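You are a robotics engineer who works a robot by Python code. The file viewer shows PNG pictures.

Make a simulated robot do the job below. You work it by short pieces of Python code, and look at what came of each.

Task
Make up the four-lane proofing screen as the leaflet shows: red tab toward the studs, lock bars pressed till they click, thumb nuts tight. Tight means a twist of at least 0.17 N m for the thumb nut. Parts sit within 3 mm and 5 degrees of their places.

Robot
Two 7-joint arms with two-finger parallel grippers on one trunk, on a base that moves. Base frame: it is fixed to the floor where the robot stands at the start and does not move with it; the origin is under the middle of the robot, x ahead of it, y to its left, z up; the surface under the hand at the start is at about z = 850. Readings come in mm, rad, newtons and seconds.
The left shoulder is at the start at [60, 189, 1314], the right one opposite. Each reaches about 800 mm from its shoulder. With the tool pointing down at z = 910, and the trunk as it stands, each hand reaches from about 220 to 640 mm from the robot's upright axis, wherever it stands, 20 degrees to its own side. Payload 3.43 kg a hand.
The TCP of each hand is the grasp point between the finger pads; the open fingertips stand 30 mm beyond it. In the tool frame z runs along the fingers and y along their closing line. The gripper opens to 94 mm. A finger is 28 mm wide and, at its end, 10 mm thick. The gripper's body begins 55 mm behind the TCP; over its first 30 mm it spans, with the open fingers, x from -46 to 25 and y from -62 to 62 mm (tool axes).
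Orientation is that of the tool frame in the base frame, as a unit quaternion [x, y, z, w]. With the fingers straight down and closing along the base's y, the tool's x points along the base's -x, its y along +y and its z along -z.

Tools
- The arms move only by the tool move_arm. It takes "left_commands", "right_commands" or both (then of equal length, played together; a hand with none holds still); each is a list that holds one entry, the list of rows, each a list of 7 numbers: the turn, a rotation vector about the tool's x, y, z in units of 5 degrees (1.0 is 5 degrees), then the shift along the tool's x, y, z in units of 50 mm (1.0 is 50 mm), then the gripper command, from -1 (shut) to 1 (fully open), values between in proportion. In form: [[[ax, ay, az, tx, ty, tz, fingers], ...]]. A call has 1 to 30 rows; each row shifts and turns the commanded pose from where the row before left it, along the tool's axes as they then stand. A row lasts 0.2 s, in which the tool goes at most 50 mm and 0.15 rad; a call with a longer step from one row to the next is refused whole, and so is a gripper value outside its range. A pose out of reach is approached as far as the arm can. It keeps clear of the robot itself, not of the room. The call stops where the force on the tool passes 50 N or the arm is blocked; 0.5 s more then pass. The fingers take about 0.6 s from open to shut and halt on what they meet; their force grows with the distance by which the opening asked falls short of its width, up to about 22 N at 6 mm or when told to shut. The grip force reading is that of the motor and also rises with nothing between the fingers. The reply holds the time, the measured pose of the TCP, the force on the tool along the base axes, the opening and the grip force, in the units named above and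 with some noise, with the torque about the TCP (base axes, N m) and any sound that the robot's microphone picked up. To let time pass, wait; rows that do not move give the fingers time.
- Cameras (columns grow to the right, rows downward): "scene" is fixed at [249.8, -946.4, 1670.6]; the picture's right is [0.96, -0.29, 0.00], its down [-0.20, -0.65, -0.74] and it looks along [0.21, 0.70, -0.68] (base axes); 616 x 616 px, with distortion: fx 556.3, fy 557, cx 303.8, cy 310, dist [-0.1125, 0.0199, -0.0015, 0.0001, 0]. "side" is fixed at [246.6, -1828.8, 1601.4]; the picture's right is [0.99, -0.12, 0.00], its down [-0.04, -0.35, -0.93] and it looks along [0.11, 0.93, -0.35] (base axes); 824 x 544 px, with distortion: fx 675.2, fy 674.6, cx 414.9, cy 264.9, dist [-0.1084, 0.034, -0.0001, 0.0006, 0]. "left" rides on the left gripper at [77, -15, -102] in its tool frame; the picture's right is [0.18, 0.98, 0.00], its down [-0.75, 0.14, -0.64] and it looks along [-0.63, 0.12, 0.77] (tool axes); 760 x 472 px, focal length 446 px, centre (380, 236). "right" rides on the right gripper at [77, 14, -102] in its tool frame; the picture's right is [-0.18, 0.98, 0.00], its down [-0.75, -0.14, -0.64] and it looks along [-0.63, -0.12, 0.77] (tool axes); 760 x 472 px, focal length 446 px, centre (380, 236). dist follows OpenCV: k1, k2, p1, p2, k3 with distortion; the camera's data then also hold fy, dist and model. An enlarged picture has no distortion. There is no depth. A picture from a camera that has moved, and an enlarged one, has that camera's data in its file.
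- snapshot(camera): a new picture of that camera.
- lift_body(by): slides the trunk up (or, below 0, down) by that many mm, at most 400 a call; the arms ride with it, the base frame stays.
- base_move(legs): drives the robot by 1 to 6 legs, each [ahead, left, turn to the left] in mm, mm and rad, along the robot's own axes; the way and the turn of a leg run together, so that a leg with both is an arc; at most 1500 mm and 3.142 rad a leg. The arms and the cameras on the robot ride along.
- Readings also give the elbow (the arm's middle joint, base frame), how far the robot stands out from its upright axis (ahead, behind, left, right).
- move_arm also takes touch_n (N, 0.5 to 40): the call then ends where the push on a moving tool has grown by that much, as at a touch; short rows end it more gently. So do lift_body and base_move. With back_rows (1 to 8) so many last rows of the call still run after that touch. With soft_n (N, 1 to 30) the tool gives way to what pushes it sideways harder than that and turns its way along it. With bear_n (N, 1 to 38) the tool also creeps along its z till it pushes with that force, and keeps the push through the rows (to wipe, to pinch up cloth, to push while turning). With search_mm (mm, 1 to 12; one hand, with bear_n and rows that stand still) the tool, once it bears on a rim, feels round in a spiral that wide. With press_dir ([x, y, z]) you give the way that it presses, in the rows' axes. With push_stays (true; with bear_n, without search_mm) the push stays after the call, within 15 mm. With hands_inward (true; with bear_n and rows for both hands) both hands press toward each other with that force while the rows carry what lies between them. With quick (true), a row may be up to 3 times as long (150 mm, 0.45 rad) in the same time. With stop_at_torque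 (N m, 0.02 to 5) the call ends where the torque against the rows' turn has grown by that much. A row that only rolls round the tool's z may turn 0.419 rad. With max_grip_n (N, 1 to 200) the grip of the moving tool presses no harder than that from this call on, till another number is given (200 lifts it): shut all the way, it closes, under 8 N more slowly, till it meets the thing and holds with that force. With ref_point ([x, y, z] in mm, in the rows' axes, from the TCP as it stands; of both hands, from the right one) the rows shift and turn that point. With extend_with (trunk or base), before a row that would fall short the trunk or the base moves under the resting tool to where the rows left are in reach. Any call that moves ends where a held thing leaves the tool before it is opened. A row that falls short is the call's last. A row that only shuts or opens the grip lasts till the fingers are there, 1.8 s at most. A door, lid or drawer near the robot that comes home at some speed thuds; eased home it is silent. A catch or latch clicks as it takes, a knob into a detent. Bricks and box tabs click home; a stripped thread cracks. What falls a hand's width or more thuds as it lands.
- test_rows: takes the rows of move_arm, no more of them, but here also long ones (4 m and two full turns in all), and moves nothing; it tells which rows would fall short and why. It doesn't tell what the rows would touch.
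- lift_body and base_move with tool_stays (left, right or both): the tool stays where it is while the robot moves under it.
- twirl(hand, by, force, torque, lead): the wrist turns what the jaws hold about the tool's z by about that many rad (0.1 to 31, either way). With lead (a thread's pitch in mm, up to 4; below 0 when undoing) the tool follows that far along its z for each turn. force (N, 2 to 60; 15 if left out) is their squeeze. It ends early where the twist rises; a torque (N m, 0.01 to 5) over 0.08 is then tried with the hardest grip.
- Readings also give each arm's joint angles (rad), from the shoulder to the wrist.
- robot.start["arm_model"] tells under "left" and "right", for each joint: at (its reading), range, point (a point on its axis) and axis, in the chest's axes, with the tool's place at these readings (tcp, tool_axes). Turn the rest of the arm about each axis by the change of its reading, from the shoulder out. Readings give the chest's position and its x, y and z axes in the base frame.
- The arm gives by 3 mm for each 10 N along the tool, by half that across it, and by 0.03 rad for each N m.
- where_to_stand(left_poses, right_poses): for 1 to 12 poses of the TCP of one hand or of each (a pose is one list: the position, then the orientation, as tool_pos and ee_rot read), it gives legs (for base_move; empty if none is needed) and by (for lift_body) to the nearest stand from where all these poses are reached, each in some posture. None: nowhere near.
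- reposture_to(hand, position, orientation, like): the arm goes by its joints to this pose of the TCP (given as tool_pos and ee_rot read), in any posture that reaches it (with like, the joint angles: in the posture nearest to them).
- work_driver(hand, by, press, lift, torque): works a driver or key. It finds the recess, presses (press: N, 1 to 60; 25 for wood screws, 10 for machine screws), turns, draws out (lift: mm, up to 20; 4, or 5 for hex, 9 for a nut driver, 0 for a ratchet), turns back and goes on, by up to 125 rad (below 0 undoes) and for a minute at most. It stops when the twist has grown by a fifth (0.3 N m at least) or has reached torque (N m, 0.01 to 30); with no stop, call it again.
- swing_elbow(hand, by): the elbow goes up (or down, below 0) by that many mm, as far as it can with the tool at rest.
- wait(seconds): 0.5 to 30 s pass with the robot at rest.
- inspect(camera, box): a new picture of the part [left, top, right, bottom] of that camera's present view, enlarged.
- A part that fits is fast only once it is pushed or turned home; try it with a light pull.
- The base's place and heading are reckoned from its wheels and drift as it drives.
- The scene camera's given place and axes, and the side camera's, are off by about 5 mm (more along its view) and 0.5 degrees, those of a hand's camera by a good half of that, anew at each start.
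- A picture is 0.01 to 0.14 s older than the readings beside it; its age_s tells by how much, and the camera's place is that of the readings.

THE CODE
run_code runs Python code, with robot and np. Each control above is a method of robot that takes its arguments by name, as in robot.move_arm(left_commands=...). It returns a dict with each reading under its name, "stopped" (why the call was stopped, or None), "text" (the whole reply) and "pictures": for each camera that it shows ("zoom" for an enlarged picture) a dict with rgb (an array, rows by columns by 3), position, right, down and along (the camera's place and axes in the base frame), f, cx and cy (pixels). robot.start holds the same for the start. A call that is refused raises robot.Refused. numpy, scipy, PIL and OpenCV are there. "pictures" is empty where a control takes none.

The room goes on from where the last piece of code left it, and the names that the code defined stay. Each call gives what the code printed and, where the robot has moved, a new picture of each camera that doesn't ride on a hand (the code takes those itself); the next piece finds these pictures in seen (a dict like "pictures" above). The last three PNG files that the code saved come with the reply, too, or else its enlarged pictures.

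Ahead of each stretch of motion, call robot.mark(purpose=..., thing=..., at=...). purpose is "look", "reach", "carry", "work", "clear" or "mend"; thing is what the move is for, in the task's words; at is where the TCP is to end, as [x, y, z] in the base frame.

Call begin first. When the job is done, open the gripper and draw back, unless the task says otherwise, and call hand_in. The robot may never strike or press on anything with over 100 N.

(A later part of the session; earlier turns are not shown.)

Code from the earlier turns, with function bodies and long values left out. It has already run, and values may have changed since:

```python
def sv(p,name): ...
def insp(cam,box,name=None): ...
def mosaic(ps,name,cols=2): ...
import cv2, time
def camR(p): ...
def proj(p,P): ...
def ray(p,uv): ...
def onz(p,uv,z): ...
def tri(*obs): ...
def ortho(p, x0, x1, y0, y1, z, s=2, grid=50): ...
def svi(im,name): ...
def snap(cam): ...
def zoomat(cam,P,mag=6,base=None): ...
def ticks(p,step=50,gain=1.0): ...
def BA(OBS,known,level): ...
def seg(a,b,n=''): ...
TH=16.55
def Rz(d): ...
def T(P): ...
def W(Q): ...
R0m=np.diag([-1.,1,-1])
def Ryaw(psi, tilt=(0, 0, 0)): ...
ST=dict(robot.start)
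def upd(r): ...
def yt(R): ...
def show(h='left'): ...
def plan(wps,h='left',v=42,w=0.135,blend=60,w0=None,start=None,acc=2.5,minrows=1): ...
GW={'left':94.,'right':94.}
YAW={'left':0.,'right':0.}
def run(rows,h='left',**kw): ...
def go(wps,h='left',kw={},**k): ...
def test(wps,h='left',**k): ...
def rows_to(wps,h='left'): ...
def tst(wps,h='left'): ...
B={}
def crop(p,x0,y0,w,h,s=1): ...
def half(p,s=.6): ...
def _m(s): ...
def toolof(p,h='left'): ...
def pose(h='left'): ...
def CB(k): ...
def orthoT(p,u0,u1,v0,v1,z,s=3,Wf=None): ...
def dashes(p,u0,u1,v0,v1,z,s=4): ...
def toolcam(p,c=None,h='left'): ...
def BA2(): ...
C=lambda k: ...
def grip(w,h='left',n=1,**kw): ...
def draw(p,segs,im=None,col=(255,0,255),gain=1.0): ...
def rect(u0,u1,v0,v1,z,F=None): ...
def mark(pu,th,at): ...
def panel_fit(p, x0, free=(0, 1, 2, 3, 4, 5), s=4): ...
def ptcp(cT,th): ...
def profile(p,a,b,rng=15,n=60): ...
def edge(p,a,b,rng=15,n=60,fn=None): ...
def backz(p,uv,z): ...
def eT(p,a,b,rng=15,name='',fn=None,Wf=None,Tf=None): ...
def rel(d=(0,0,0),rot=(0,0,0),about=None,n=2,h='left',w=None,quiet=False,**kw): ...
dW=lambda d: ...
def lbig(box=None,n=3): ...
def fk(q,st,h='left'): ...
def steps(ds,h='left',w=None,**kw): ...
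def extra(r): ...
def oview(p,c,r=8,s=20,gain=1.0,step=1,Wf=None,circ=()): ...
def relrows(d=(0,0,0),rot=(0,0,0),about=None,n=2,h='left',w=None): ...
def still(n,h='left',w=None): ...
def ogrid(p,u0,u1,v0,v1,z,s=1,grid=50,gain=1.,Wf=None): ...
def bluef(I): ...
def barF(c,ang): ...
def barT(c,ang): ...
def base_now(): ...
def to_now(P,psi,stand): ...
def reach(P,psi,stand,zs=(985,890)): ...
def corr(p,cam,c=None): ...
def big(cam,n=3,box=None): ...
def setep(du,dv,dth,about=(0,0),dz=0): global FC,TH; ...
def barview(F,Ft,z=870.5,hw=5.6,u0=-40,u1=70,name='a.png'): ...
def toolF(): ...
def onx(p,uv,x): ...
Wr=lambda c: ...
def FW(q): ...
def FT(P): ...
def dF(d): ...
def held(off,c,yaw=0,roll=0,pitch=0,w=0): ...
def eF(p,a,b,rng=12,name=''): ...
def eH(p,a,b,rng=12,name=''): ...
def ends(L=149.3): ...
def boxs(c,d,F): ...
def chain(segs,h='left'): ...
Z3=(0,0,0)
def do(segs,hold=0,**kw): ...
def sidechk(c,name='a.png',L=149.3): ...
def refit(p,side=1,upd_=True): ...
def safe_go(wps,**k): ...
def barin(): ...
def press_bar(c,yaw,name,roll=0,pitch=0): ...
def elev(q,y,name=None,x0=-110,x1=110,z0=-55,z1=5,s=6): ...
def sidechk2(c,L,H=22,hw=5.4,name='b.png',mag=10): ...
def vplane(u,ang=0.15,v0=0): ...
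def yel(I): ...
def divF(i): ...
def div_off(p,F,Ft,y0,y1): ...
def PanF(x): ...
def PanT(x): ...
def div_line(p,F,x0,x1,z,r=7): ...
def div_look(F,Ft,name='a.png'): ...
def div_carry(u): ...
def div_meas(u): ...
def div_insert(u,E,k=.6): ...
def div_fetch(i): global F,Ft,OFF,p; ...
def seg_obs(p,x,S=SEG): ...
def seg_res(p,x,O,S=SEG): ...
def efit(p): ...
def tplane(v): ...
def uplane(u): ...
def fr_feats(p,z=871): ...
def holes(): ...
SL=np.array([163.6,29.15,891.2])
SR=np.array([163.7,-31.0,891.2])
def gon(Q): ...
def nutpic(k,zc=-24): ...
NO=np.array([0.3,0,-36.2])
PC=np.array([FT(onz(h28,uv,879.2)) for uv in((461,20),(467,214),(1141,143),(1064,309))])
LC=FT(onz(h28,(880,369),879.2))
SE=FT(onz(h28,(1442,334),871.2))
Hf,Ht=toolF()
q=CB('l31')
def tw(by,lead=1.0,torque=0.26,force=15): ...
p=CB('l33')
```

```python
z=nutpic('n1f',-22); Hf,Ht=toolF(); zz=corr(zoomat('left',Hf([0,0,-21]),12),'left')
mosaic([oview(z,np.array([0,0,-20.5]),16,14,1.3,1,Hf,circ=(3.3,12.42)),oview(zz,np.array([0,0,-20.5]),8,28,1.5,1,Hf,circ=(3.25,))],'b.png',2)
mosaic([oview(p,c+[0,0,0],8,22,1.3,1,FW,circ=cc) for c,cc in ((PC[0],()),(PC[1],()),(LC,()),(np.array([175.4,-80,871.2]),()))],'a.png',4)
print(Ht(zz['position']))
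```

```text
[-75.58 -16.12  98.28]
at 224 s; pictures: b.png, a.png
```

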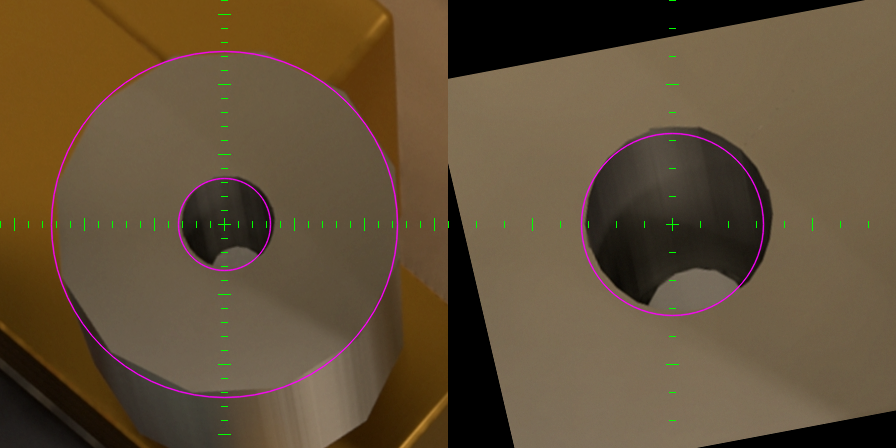

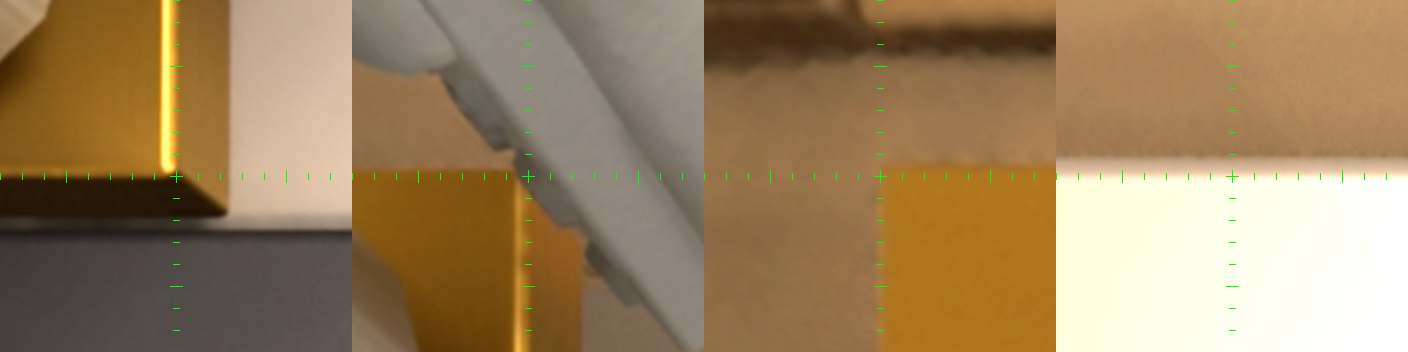

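```python
mark('work','thumb nut',pose()[0]-[0,0,2])
r=tw(22)
B['l34']=big('left',3,[0,0,760,315]); p=CB('l34'); sv(half(p,.65),'a.png')
def bore(k):
    z=nutpic(k,-22); Hf,Ht=toolF(); zz=corr(zoomat('left',Hf([0,0,-21]),12),'left')
    mosaic([oview(z,np.array([0,0,-20.5]),16,14,1.3,1,Hf,circ=(3.3,12.42)),oview(zz,np.array([0,0,-20.5]),8,28,1.5,1,Hf,circ=(3.25,))],'b.png',2)
bore('n1g'); print(r['text'])
```

```text
pos [466.79 325.81 917.12] T [163.62 -33.75 917.12] yaw 61.49 tilt [ 0.42 -0.41] w 38.3 gf 0.1 F [-0.7, 0.2, -0.1] M [-0.02, -0.02, 0.03] stop the twist at the wrist rose to the torque asked for t 250.8
  >> left_mean force: [0.68, 0.34, 0.03]
  >> right_mean force: [0.06, 0.14, -0.18]
  >> fingers rolled: 7.208
  >> strokes: 6
[1.309, 0.897, 0.691, 1.302, 0.017, 0.241, -0.019] F [162.82 -31.79 917.12]
clock: 250.8
left_tool_pos: [467.1, 326.4, 917.5]
left_ee_rot: [-0.512, 0.859, 0.001, 0.005]
left_wrist_force: [-0.7, 0.2, -0.1]
left_mean force: [0.68, 0.34, 0.03]
left_torque: [-0.02, -0.02, 0.03]
left_width: 38.3
left_gripper_force: 0.1
left_joint angles: [1.309, 0.897, 0.691, 1.302, 0.017, 0.241, -0.019]
left_elbow: [417.9, 235.6, 1375.5]
right_tool_pos: [392.3, -677.5, 1165.0]
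right_ee_rot: [0.117, 0.993, 0.0, -0.001]
right_wrist_force: [0.3, 0.5, -0.5]
right_mean force: [0.06, 0.14, -0.18]
right_torque: [0.03, -0.02, -0.04]
right_width: 93.8
right_gripper_force: 0.0
right_joint angles: [0.75, 0.426, 0.129, 2.0, 0.0, 0.588, -0.75]
right_elbow: [294.6, -530.2, 1575.7]
trunk travel left (down, up): [-887.0, 103.0]
robot x, y, heading: [180.3, -182.2, -0.234]
stands out: [377.0, 256.0, 609.0, 494.0]
chest position: [182.0, -181.8, 1315.0]
chest axes: [[0.9724, -0.2331, -0.0006], [0.2331, 0.9724, -0.0006], [0.0007, 0.0004, 1.0]]
fingers rolled: 7.208
strokes: 6
stopped: the twist at the wrist rose to the torque asked for
at 251 s; pictures: scene, side, a.png, b.png
```

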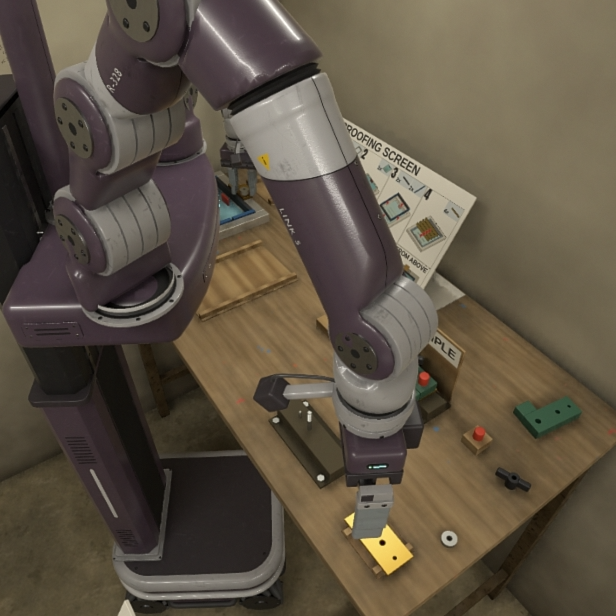

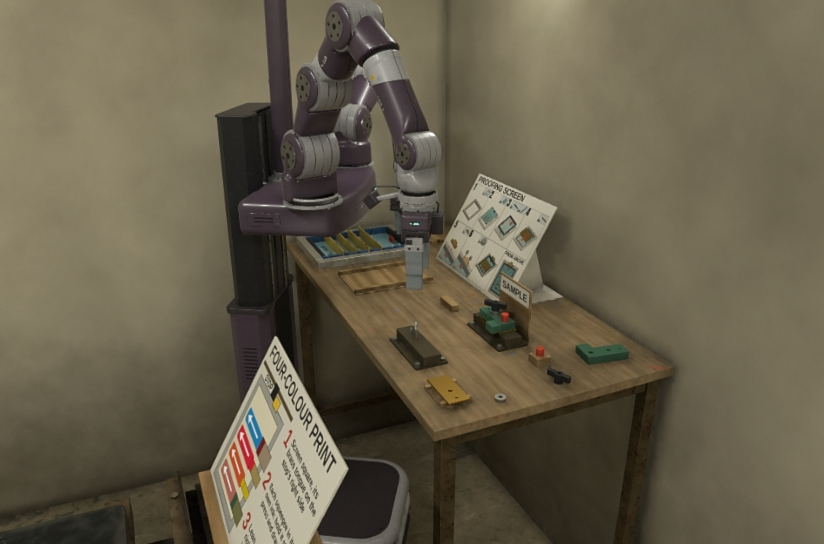

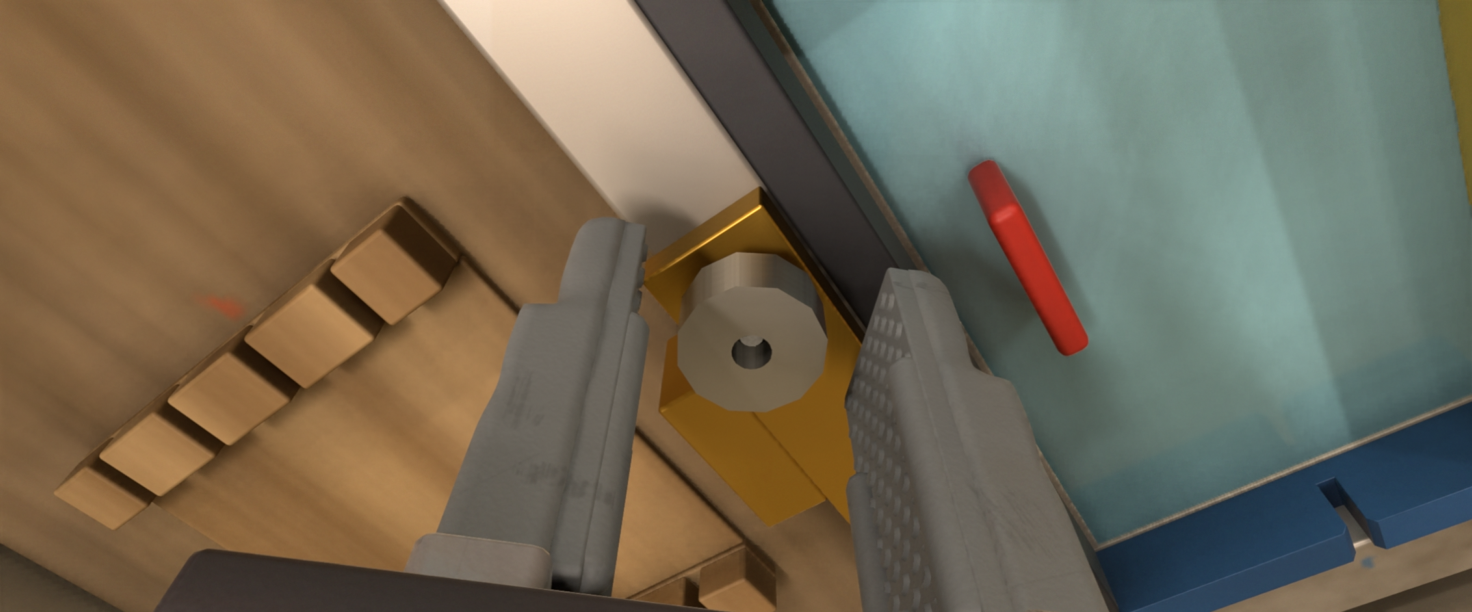

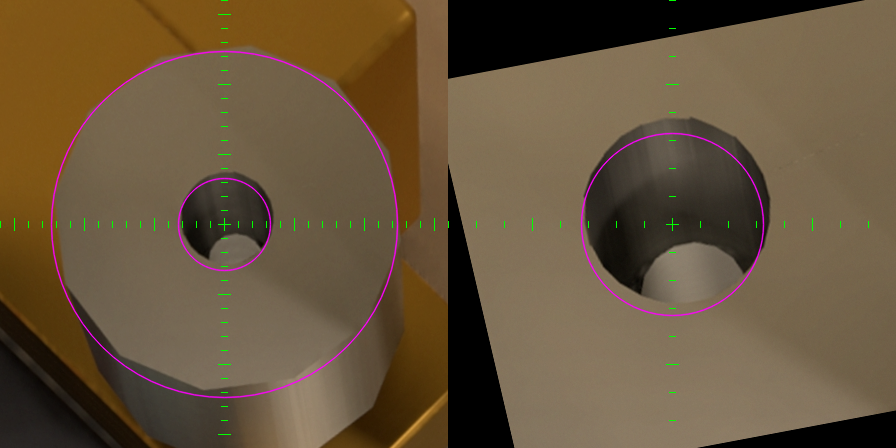

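```python
Hf,Ht=toolF(); q=CB('l28')
mosaic([oview(x,c+[0,0,.6],6,25,1.3,1,FW) for x in(q,p) for c in (PC[0],PC[1],LC,LC-[0,40,0])],'a.png',4)
zz=B['n1g']; uv=proj(zz,Hf([0.5,-0.17,-20.5]))
for z_ in (895,896,897): print(FT(onz(zz,uv,z_)))
print(SR)
```

```text
[164.09 -30.56 895.  ]
[163.71 -31.12 896.  ]
[163.34 -31.67 897.  ]
[163.7 -31.  891.2]
at 251 s; pictures: a.png
```

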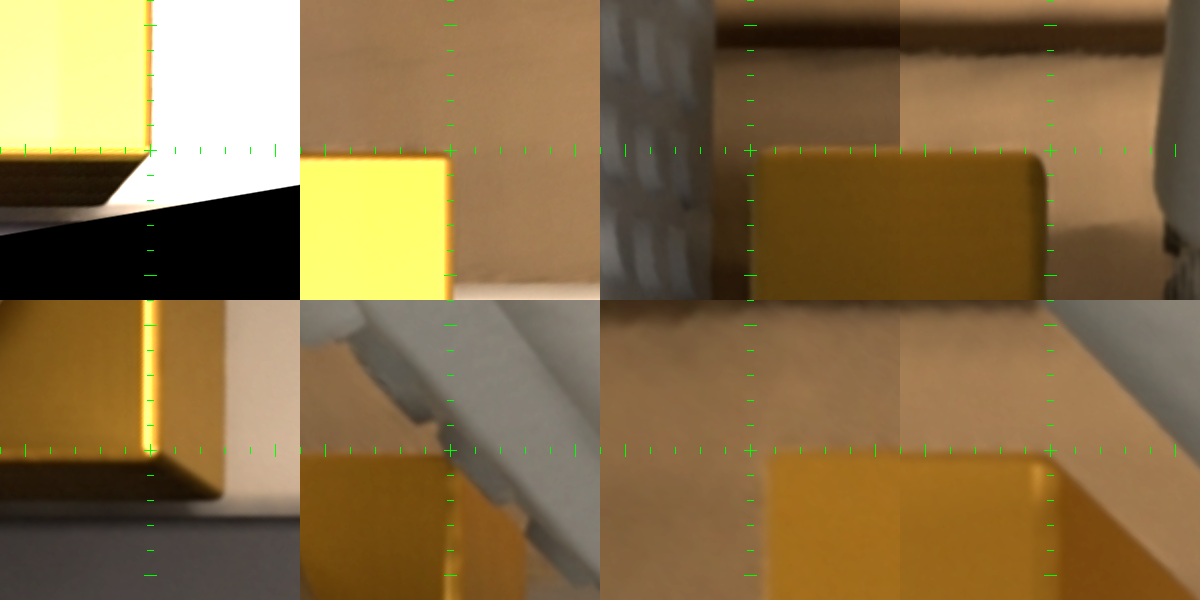

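```python
P=pose()[0]; N2=np.array([191.5,-711.9,0.]); tl=dW([0,8,0])
Mx=Ryaw(TH,tl)@R0m; print('hand z axis in T',T(W([0,0,0])+Mx@[0,0,100]))
wp=[(P+[0,0,65],58,38.3),(W([150,-330,1030]),38,42),(W([165,-600,1040]),20,44,tl*.7),(W([198,-712,1025]),TH,44,tl)]
rows,Q=plan(wp,blend=50); t=robot.test_rows(left_commands=[rows])['text']; print(len(rows),t); print(np.round(T(Q[:,:3])))
assert 'every row' in t
mark('reach','thumb nut',W(N2+[0,0,888]))
safe_go(wp,blend=50)
B['l35']=big('left',3); p=CB('l35'); sv(half(p,.55),'a.png')
z=corr(zoomat('left',W(N2+[0,0,860]),8),'left'); B['n2a']=z
mosaic([ticks(z,50,1.3),oview(z,N2+[0,0,866],20,11.7,1.3,1,W,circ=(3.3,12.42))],'b.png',2)
s2=corr(zoomat('side',W([170,-712,1060]),4),'side'); B['n2s']=s2; sv(s2,'c.png')
```

```text
hand z axis in T [13.92 -0.   99.03]
21 every row is in reach
[[ 164.  -34.  925.]
 [ 164.  -34.  949.]
 [ 163.  -54.  981.]
 [ 161.  -92.  991.]
 [ 159. -131.  998.]
 [ 157. -170. 1004.]
 [ 156. -210. 1011.]
 [ 154. -249. 1017.]
 [ 152. -288. 1023.]
 [ 151. -328. 1028.]
 [ 152. -367. 1031.]
 [ 154. -407. 1033.]
 [ 156. -447. 1034.]
 [ 159. -486. 1036.]
 [ 161. -526. 1037.]
 [ 163. -566. 1039.]
 [ 169. -605. 1038.]
 [ 178. -644. 1034.]
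 [ 189. -682. 1029.]
 [ 196. -704. 1026.]
 [ 198. -712. 1025.]]
pos [ 700.53 -310.07 1024.17] T [ 201.82 -710.15 1024.17] yaw 16.98 tilt [-2.11  7.47] w 44.7 gf 0.1 F [-0.9, -0.8, 0.4] M [0.05, -0.02, 0.02] stop None t 256.1
  rows 21 err [ 3.12  2.89 -0.83]
at 256 s; pictures: scene, side, a.png, b.png, c.png
```

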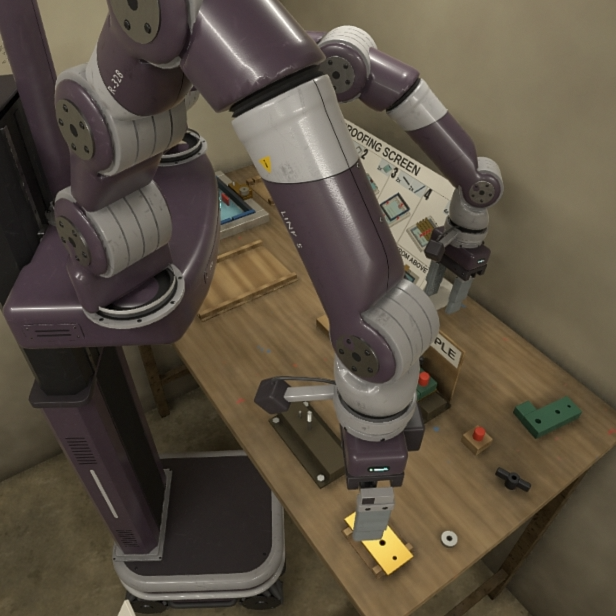

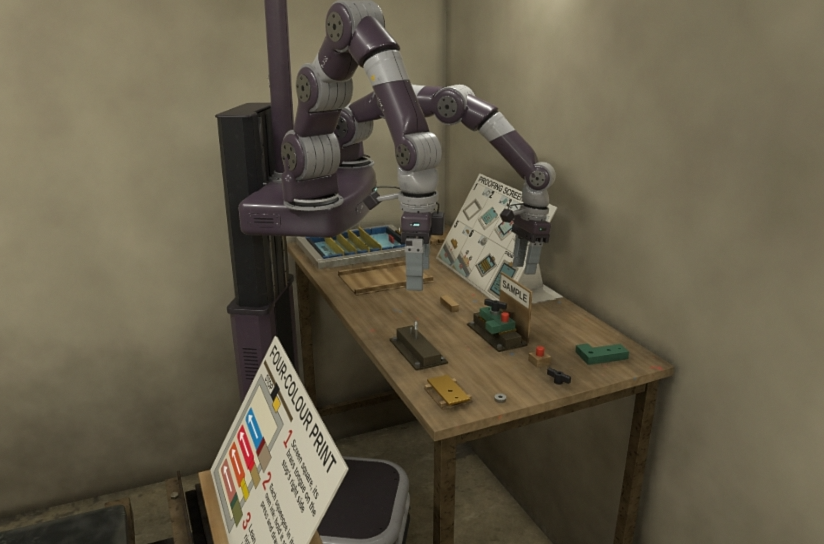

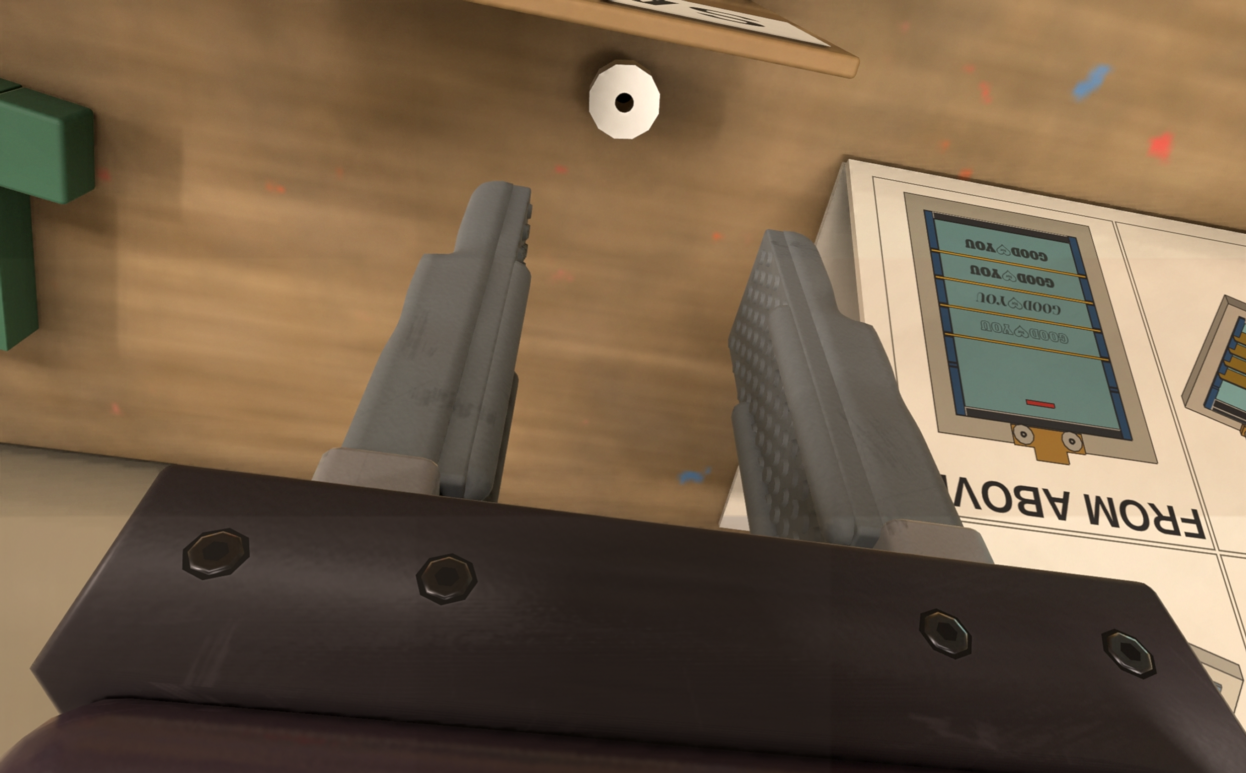

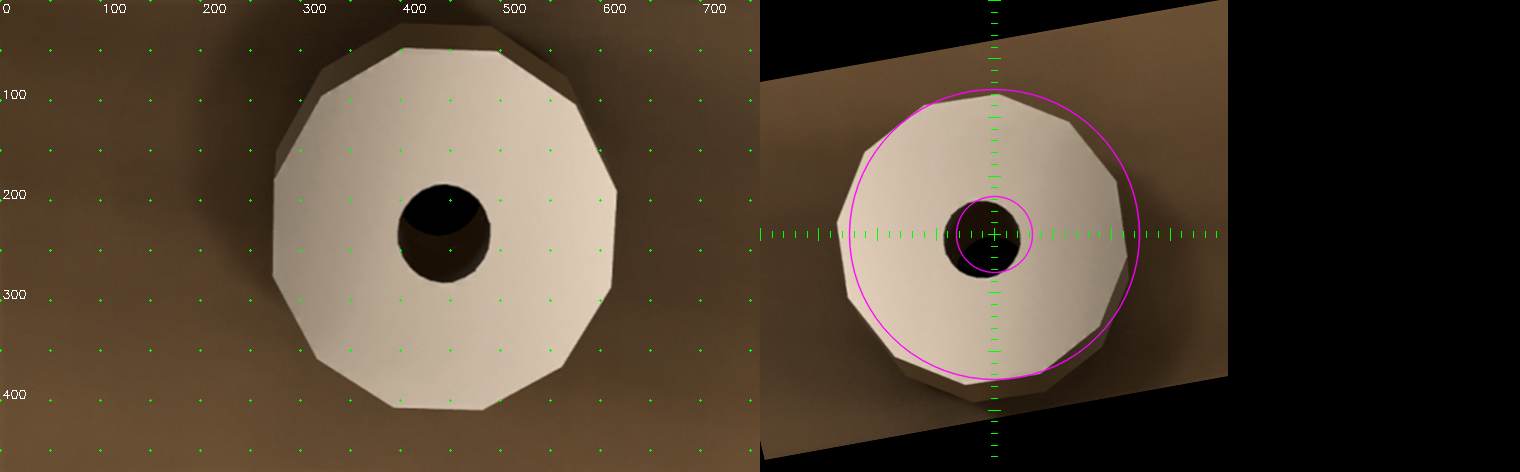

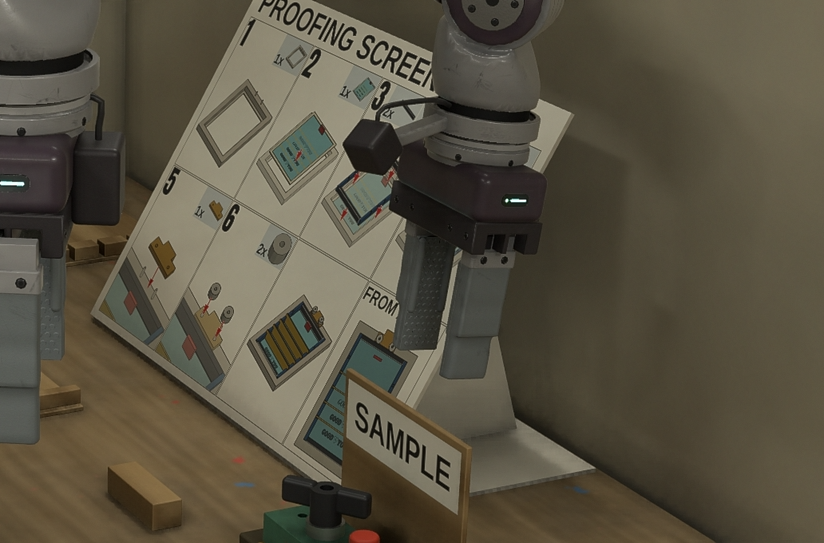

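```python
h=half(CB('l35'),.55)
for uv in((856,78),(860,59),(470,0),(570,0)): print(uv,T(onz(h,uv,984.3)))
Hf,Ht=toolF()
s=corr(zoomat('side',Hf([-35,0,80]),8),'side'); im=np.asarray(s['rgb']).astype('uint8').copy(); im=np.clip(im*1.4,0,255).astype('uint8')
def poly(im,s,P,col=(0,255,0),closed=True): cv2.polylines(im,[np.round(proj(s,P)).astype('int32')],closed,col,1,cv2.LINE_AA)
a=np.linspace(0,2*np.pi,60)
for zz_ in (100,): poly(im,s,Hf(np.c_[35*np.cos(a),35*np.sin(a),a*0+zz_]))
poly(im,s,Hf([[-25,-46.5,55],[25,-46.5,55],[25,46.5,55],[-25,46.5,55]]),(255,255,0))
poly(im,s,Hf([[-35.5,-60,97],[-41,-60,97],[-41,35,97],[-35.5,35,97]]),(255,0,0))
s3=corr(zoomat('side',W([170,-740,985]),8),'side'); im3=np.clip(np.asarray(s3['rgb'])*1.4,0,255).astype('uint8').copy()
poly(im3,s3,W(np.array([[150,-816,984.3],[155.4,-816,984.3],[155.4,-676,984.3],[150,-676,984.3]])))
poly(im3,s3,Hf([[-14,-32.3,-30],[14,-32.3,-30],[14,-22.3,-30],[-14,-22.3,-30]]),(255,255,0))
mosaic([im,im3],'a.png',2)
rr=snap('right'); sv(rr,'b.png')
```

```text
(856, 78) [ 156.3  -675.34  984.3 ]
(860, 59) [ 153.   -675.77  984.3 ]
(470, 0) [ 156.24 -748.02  984.3 ]
(570, 0) [ 153.04 -730.52  984.3 ]
at 256 s; pictures: a.png, b.png
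```

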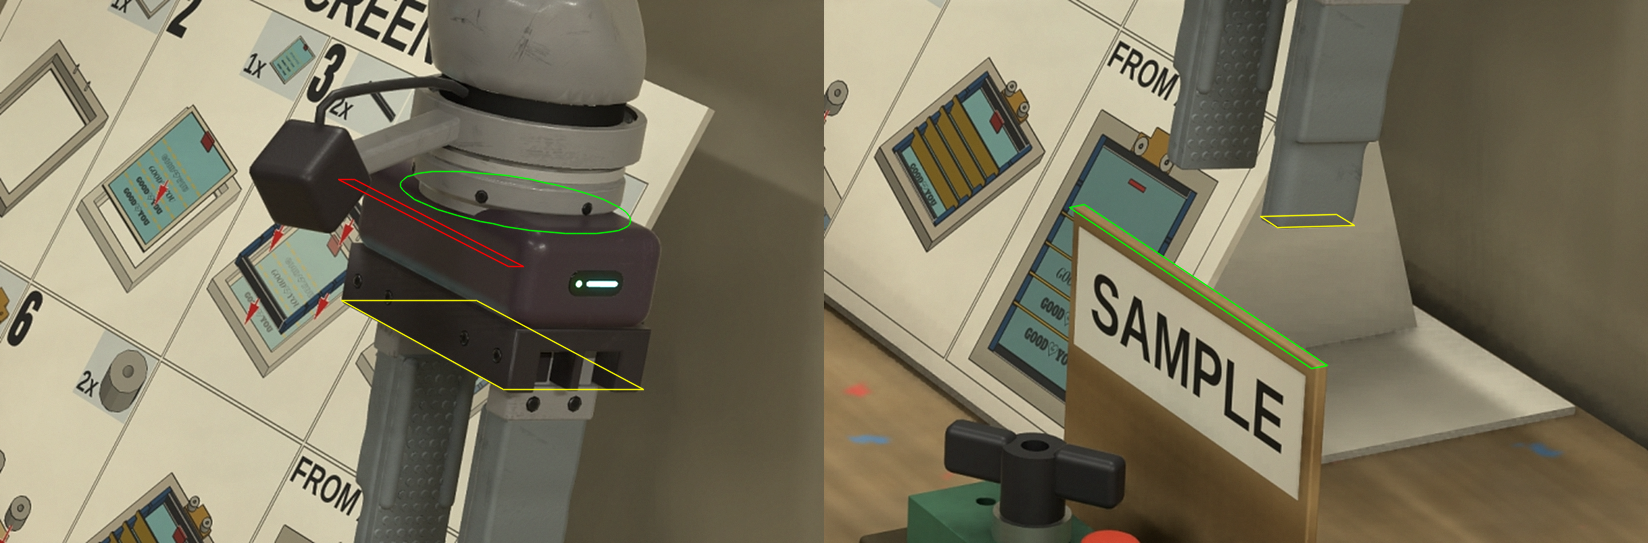

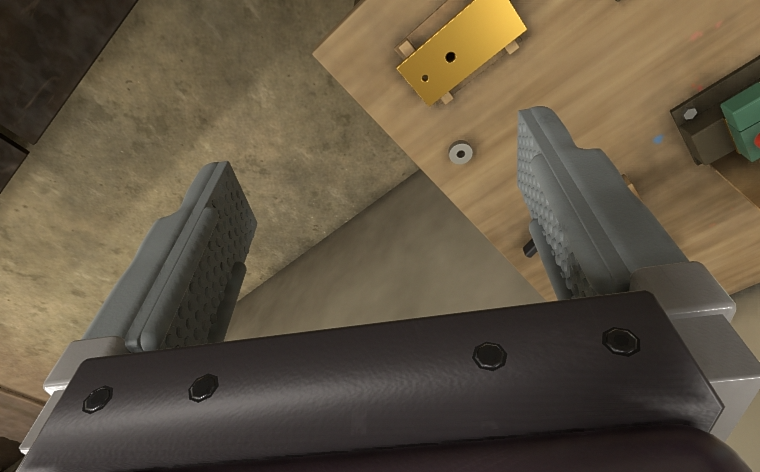

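```python
o,d=ray(s3,(210,445)); 
for v_ in(-700,-740,-780):
    To,Td=T(o),T(o+d)-T(o); print('wing nut top',To+Td*(v_-To[1])/Td[1])
zt=(To+Td*(-780-To[1])/Td[1])[2]; assert zt<966
N2=np.array([191.1,-710.9,0.])
mark('reach','thumb nut',W(N2+[0,0,887]))
r=safe_go([(W(N2+[2,0,930]),TH+3,44)],v=30)
s3=corr(zoomat('side',W([170,-730,975]),6),'side'); sv(s3,'a.png'); B['l36']=big('left',2); sv(half(CB('l36'),.7),'b.png')
```

```text
wing nut top [ 126.88 -700.    916.62]
wing nut top [ 103.18 -740.    937.22]
wing nut top [  79.47 -780.    957.83]
pos [ 691.75 -315.18  931.11] T [ 191.94 -712.49  931.11] yaw 20.00 tilt [-0.05  0.13] w 44.7 gf 0.1 F [-0.6, -0.5, 0.6] M [-0.03, -0.01, 0.02] stop None t 257.6
  rows 6 err [-0.65 -1.85  1.11]
at 258 s; pictures: scene, side, a.png, b.png
```

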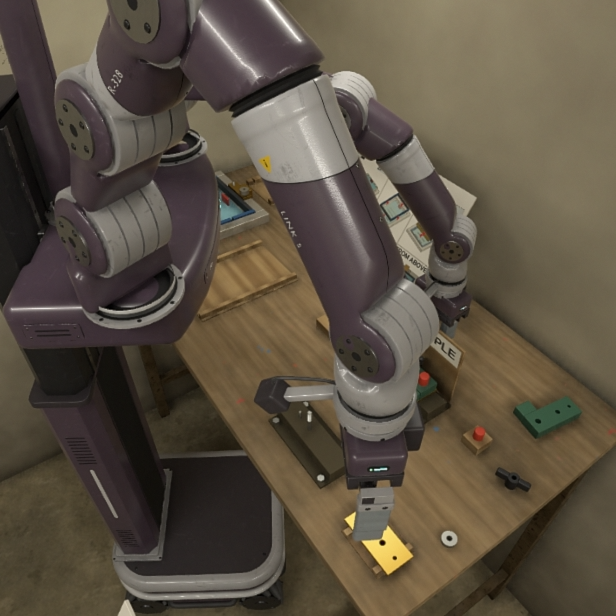

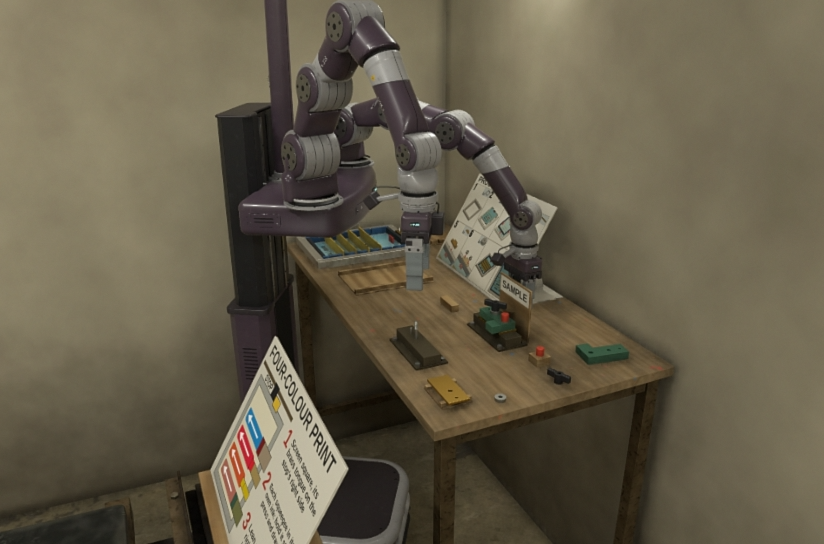

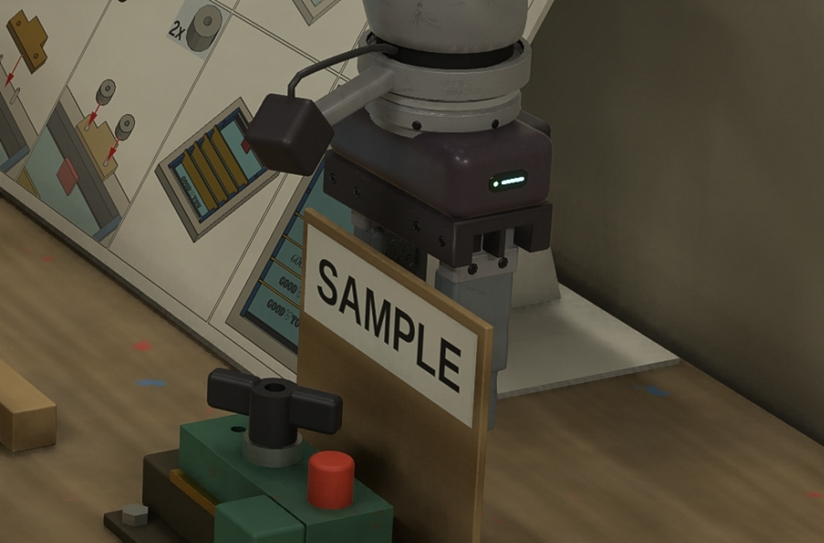

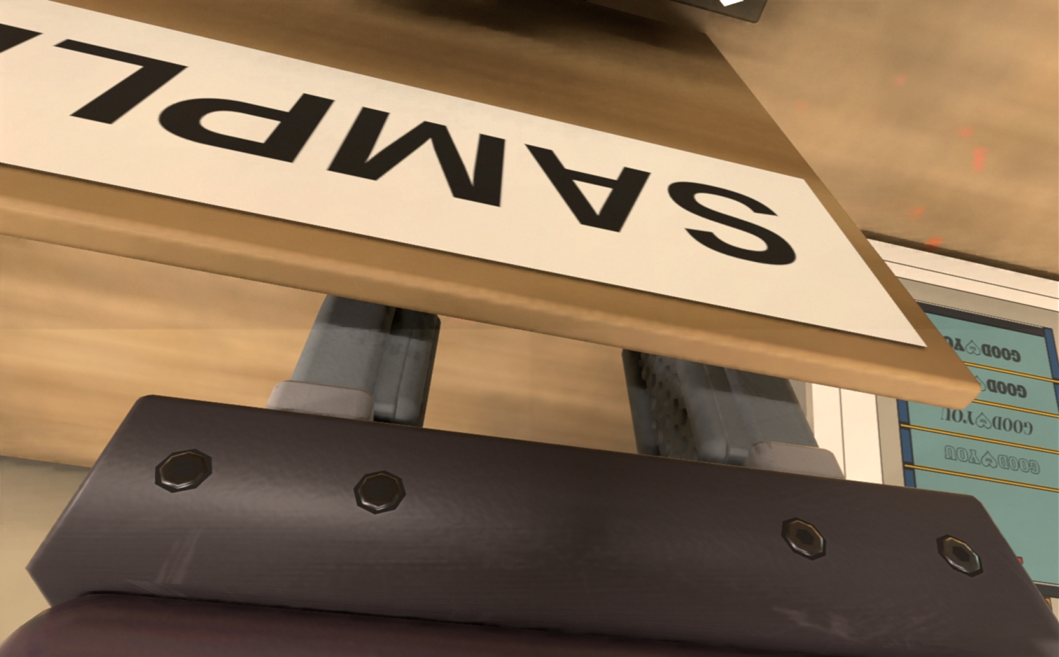

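```python
h2=half(CB('l36'),.7)
X,e=tri((h,(856,78)),(h2,(975,402))); print(T(X),e)
print(T(onz(h2,(975,402),984.3)),T(onz(h2,(0,234),984.3)),T(onz(h2,(706,32),850)))
# table spots
for a_,b_ in(((1160,146),(934,242)),((1091,80),(0,0))):
    if b_[0]: X,e=tri((h,a_),(h2,b_)); print(T(X),e)
for uv in((966,174),(985,92),(969,69),(945,145),(905,26)): print('h',T(onz(h,uv,850)))
for uv in((934,242),(979,158),(966,132),(918,213),(900,80)): print('h2',T(onz(h2,uv,850)))
```

```text
[ 155.79 -673.84  981.83] [1.01, 1.01]
[ 153.14 -676.16  984.3 ] [ 155.   -769.93  984.3 ] [ 151.57 -676.5   850.  ]
[ 171.2  -586.29  906.85] [29.83, 29.83]
h [ 196.59 -573.9   850.  ]
h [ 167.06 -579.98  850.  ]
h [ 160.76 -589.23  850.  ]
h [ 187.62 -586.65  850.  ]
h [ 151.67 -617.6   850.  ]
h2 [ 194.72 -574.98  850.  ]
h2 [ 165.3  -580.82  850.  ]
h2 [ 159.14 -590.16  850.  ]
h2 [ 186.33 -587.06  850.  ]
h2 [ 150.44 -618.29  850.  ]
at 258 s; pictures: none, as the robot has not moved
```

```python
G=W([190.8,-710.8,886.0]); mark('reach','thumb nut',G)
r=go([(G,TH+4,38)],v=6,acc=1.5,kw=dict(touch_n=3.5)); extra(r)
s3=corr(zoomat('side',W([170,-730,935]),6),'side'); sv(s3,'a.png'); B['l37']=big('left',2); sv(half(CB('l37'),.6),'b.png')
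```

```text
pos [ 691.11 -312.92  885.94] T [ 191.99 -710.13  885.94] yaw 21.12 tilt [ 0.1 -0.4] w 38.3 gf 0.1 F [0.2, -0.4, 0.6] M [0.0, 0.01, 0.03] stop None t 260.0
  rows 10 err [ 0.94  0.99 -0.06]
at 260 s; pictures: scene, side, a.png, b.png
```

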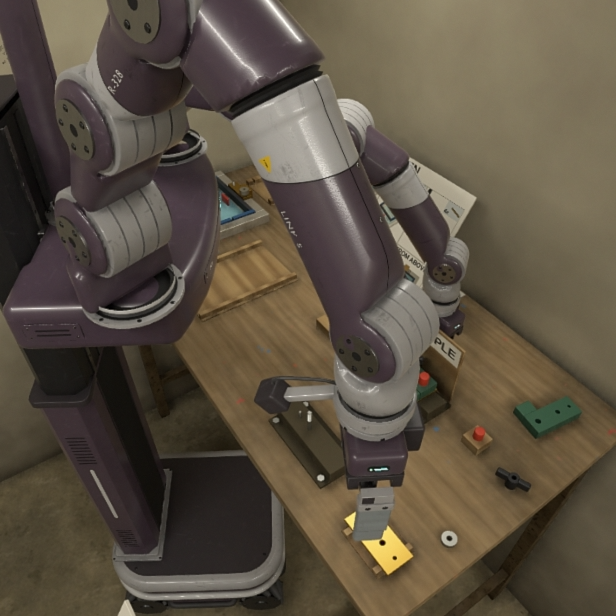

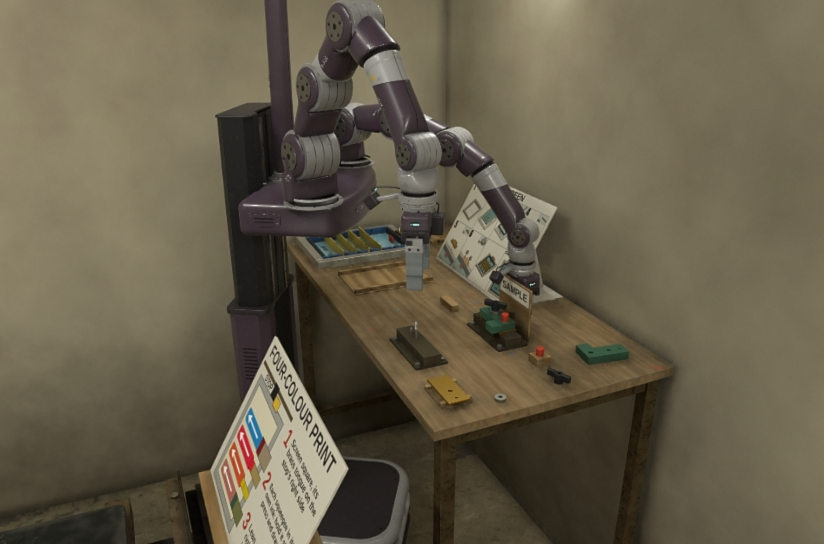

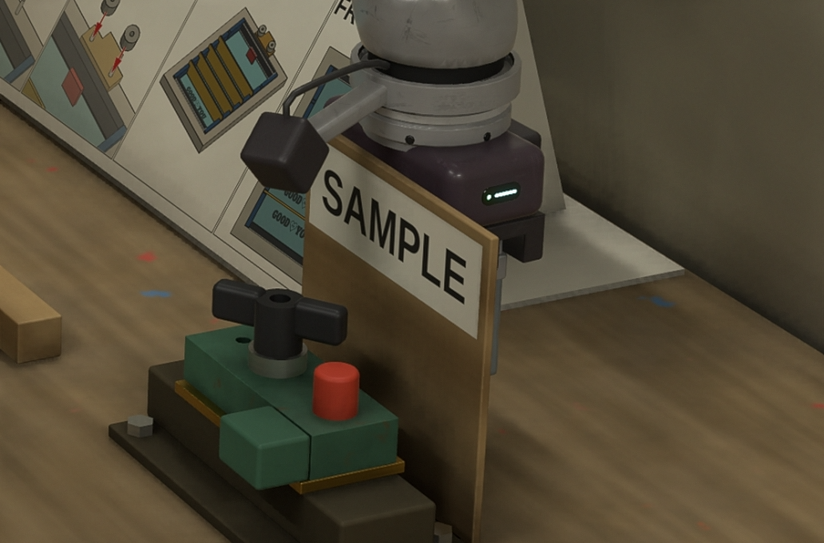

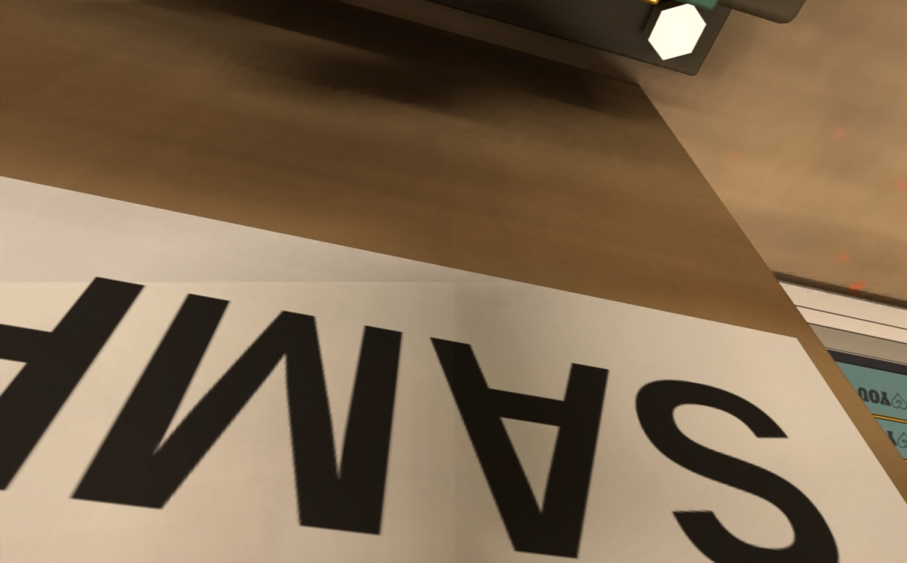

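```python
h3=half(CB('l37'),.6)
for z_ in (848,850):
    print(z_,[np.round((T(onz(h3,b_,z_))-T(onz(h,a_,850)))[:2],1) for a_,b_ in(((966,174),(856,287)),((945,145),(845,259)),((905,26),(840,134)))],T(onz(h3,(638,84),z_)))
for a_,b_ in(((806,180),(797,338)),((526,144),(430,337)),((650,177),(609,370)),((334,99),(145,286))):
    X,e=tri((h2,a_),(h3,b_)); print(T(X),e)
```

```text
848 [array([0.2, 1.4]), array([0. , 2.2]), array([0.2, 1.5])] [ 153.51 -674.92  848.  ]
850 [array([-1. , -0.9]), array([-1., -0.]), array([-0.3, -0.2])] [ 152.98 -675.76  850.  ]
[ 151.37 -680.48  939.46] [0.35, 0.35]
[ 150.75 -725.39  951.17] [0.09, 0.09]
[ 151.7  -707.6   950.27] [0.08, 0.08]
[ 151.22 -749.87  950.65] [0.63, 0.63]
at 260 s; pictures: none, as the robot has not moved
```

```python
rows=relrows(d=dW([-0.9,-0.2,0]),n=1,w=0)+still(1,w=0)+still(2,w=0)
r=run(rows); show(); extra(r)
```

```text
pos [ 690.29 -314.51  884.5 ] T [ 190.74 -711.42  884.5 ] yaw 21.04 tilt [ 0.15 -0.42] w 23.8 gf 22.0 F [0.8, 1.9, 2.2] M [0.08, -0.01, 0.0] stop None t 261.1
  >> left_mean force: [0.12, 1.22, 2.61]
  >> right_mean force: [0.17, -0.21, -0.17]
at 261 s; pictures: scene, side
```

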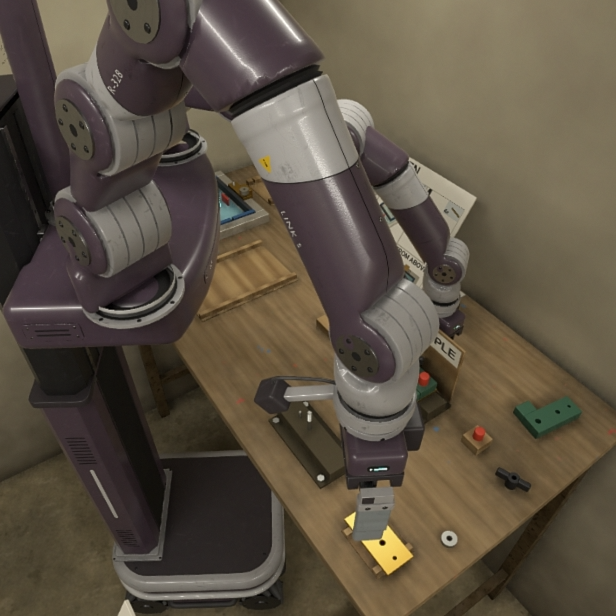

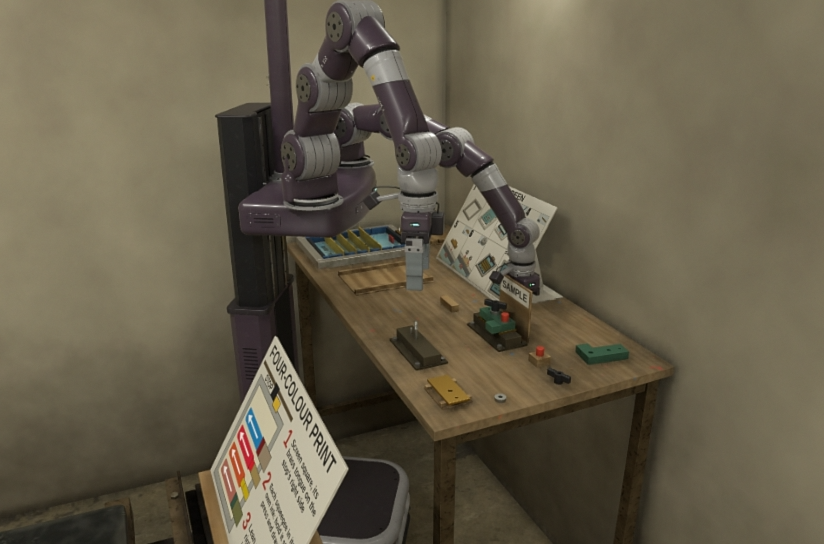

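```python
P=pose()[0]
mark('carry','thumb nut',FW(SL+[0,0,28]))
wp=[(P+dW([3,0,135]),21,0),(W([160,-400,1015]),45,0),(FW(SL+[0,0,100]),80,0),(FW(SL+[-1,0,36.2+26]),80,0)]
rows,Q=plan(wp,blend=40); print(np.round(np.c_[T(Q[:,:3]),Q[:,3]]))
safe_go(wp,blend=40)
B['l38']=big('left',3,[0,0,760,315]); p=CB('l38'); sv(half(p,.65),'a.png')
Hf,Ht=toolF()
zl=corr(zoomat('left',FW(SL-[0,0,6]),7),'left'); z=nutpic('n2e')
mosaic([oview(zl,SL,8,28,1.,1,FW,circ=(2,)),oview(z,np.array([0,0,-20.2]),16,14,1.3,1,Hf,circ=(3.3,12.42)),oview(z,np.array([0,0,-31.2]),16,14,1.3,1,Hf,circ=(3.3,12.42))],'b.png',3)
print(FT(Hf(NO)),ST['left_joint angles'])
```

```text
[[ 191. -711.  893.   21.]
 [ 191. -711.  917.   21.]
 [ 192. -711.  959.   21.]
 [ 193. -708.  999.   21.]
 [ 190. -675. 1019.   24.]
 [ 185. -634. 1018.   27.]
 [ 181. -593. 1018.   30.]
 [ 176. -552. 1017.   33.]
 [ 172. -511. 1017.   36.]
 [ 168. -470. 1016.   40.]
 [ 163. -429. 1015.   43.]
 [ 161. -388. 1014.   46.]
 [ 161. -347. 1012.   49.]
 [ 161. -306. 1010.   53.]
 [ 161. -265. 1007.   56.]
 [ 162. -224. 1005.   59.]
 [ 162. -183. 1003.   63.]
 [ 163. -142. 1001.   66.]
 [ 163. -100.  998.   70.]
 [ 163.  -59.  996.   73.]
 [ 164.  -18.  994.   76.]
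 [ 164.   21.  984.   80.]
 [ 163.   27.  962.   80.]
 [ 163.   27.  953.   80.]]
pos [448.03 384.89 952.35] T [162.9   28.22 952.35] yaw 80.04 tilt [-0.26  0.12] w 23.8 gf 22.5 F [0.8, 0.6, -1.0] M [-0.03, -0.01, 0.02] stop None t 267.1
  rows 24 err [-0.59  0.9  -1.05]
[162.32  30.32 916.15] [1.414, 0.922, 0.564, 1.229, 0.0, 0.433, 0.22]
at 267 s; pictures: scene, side, a.png, b.png
```

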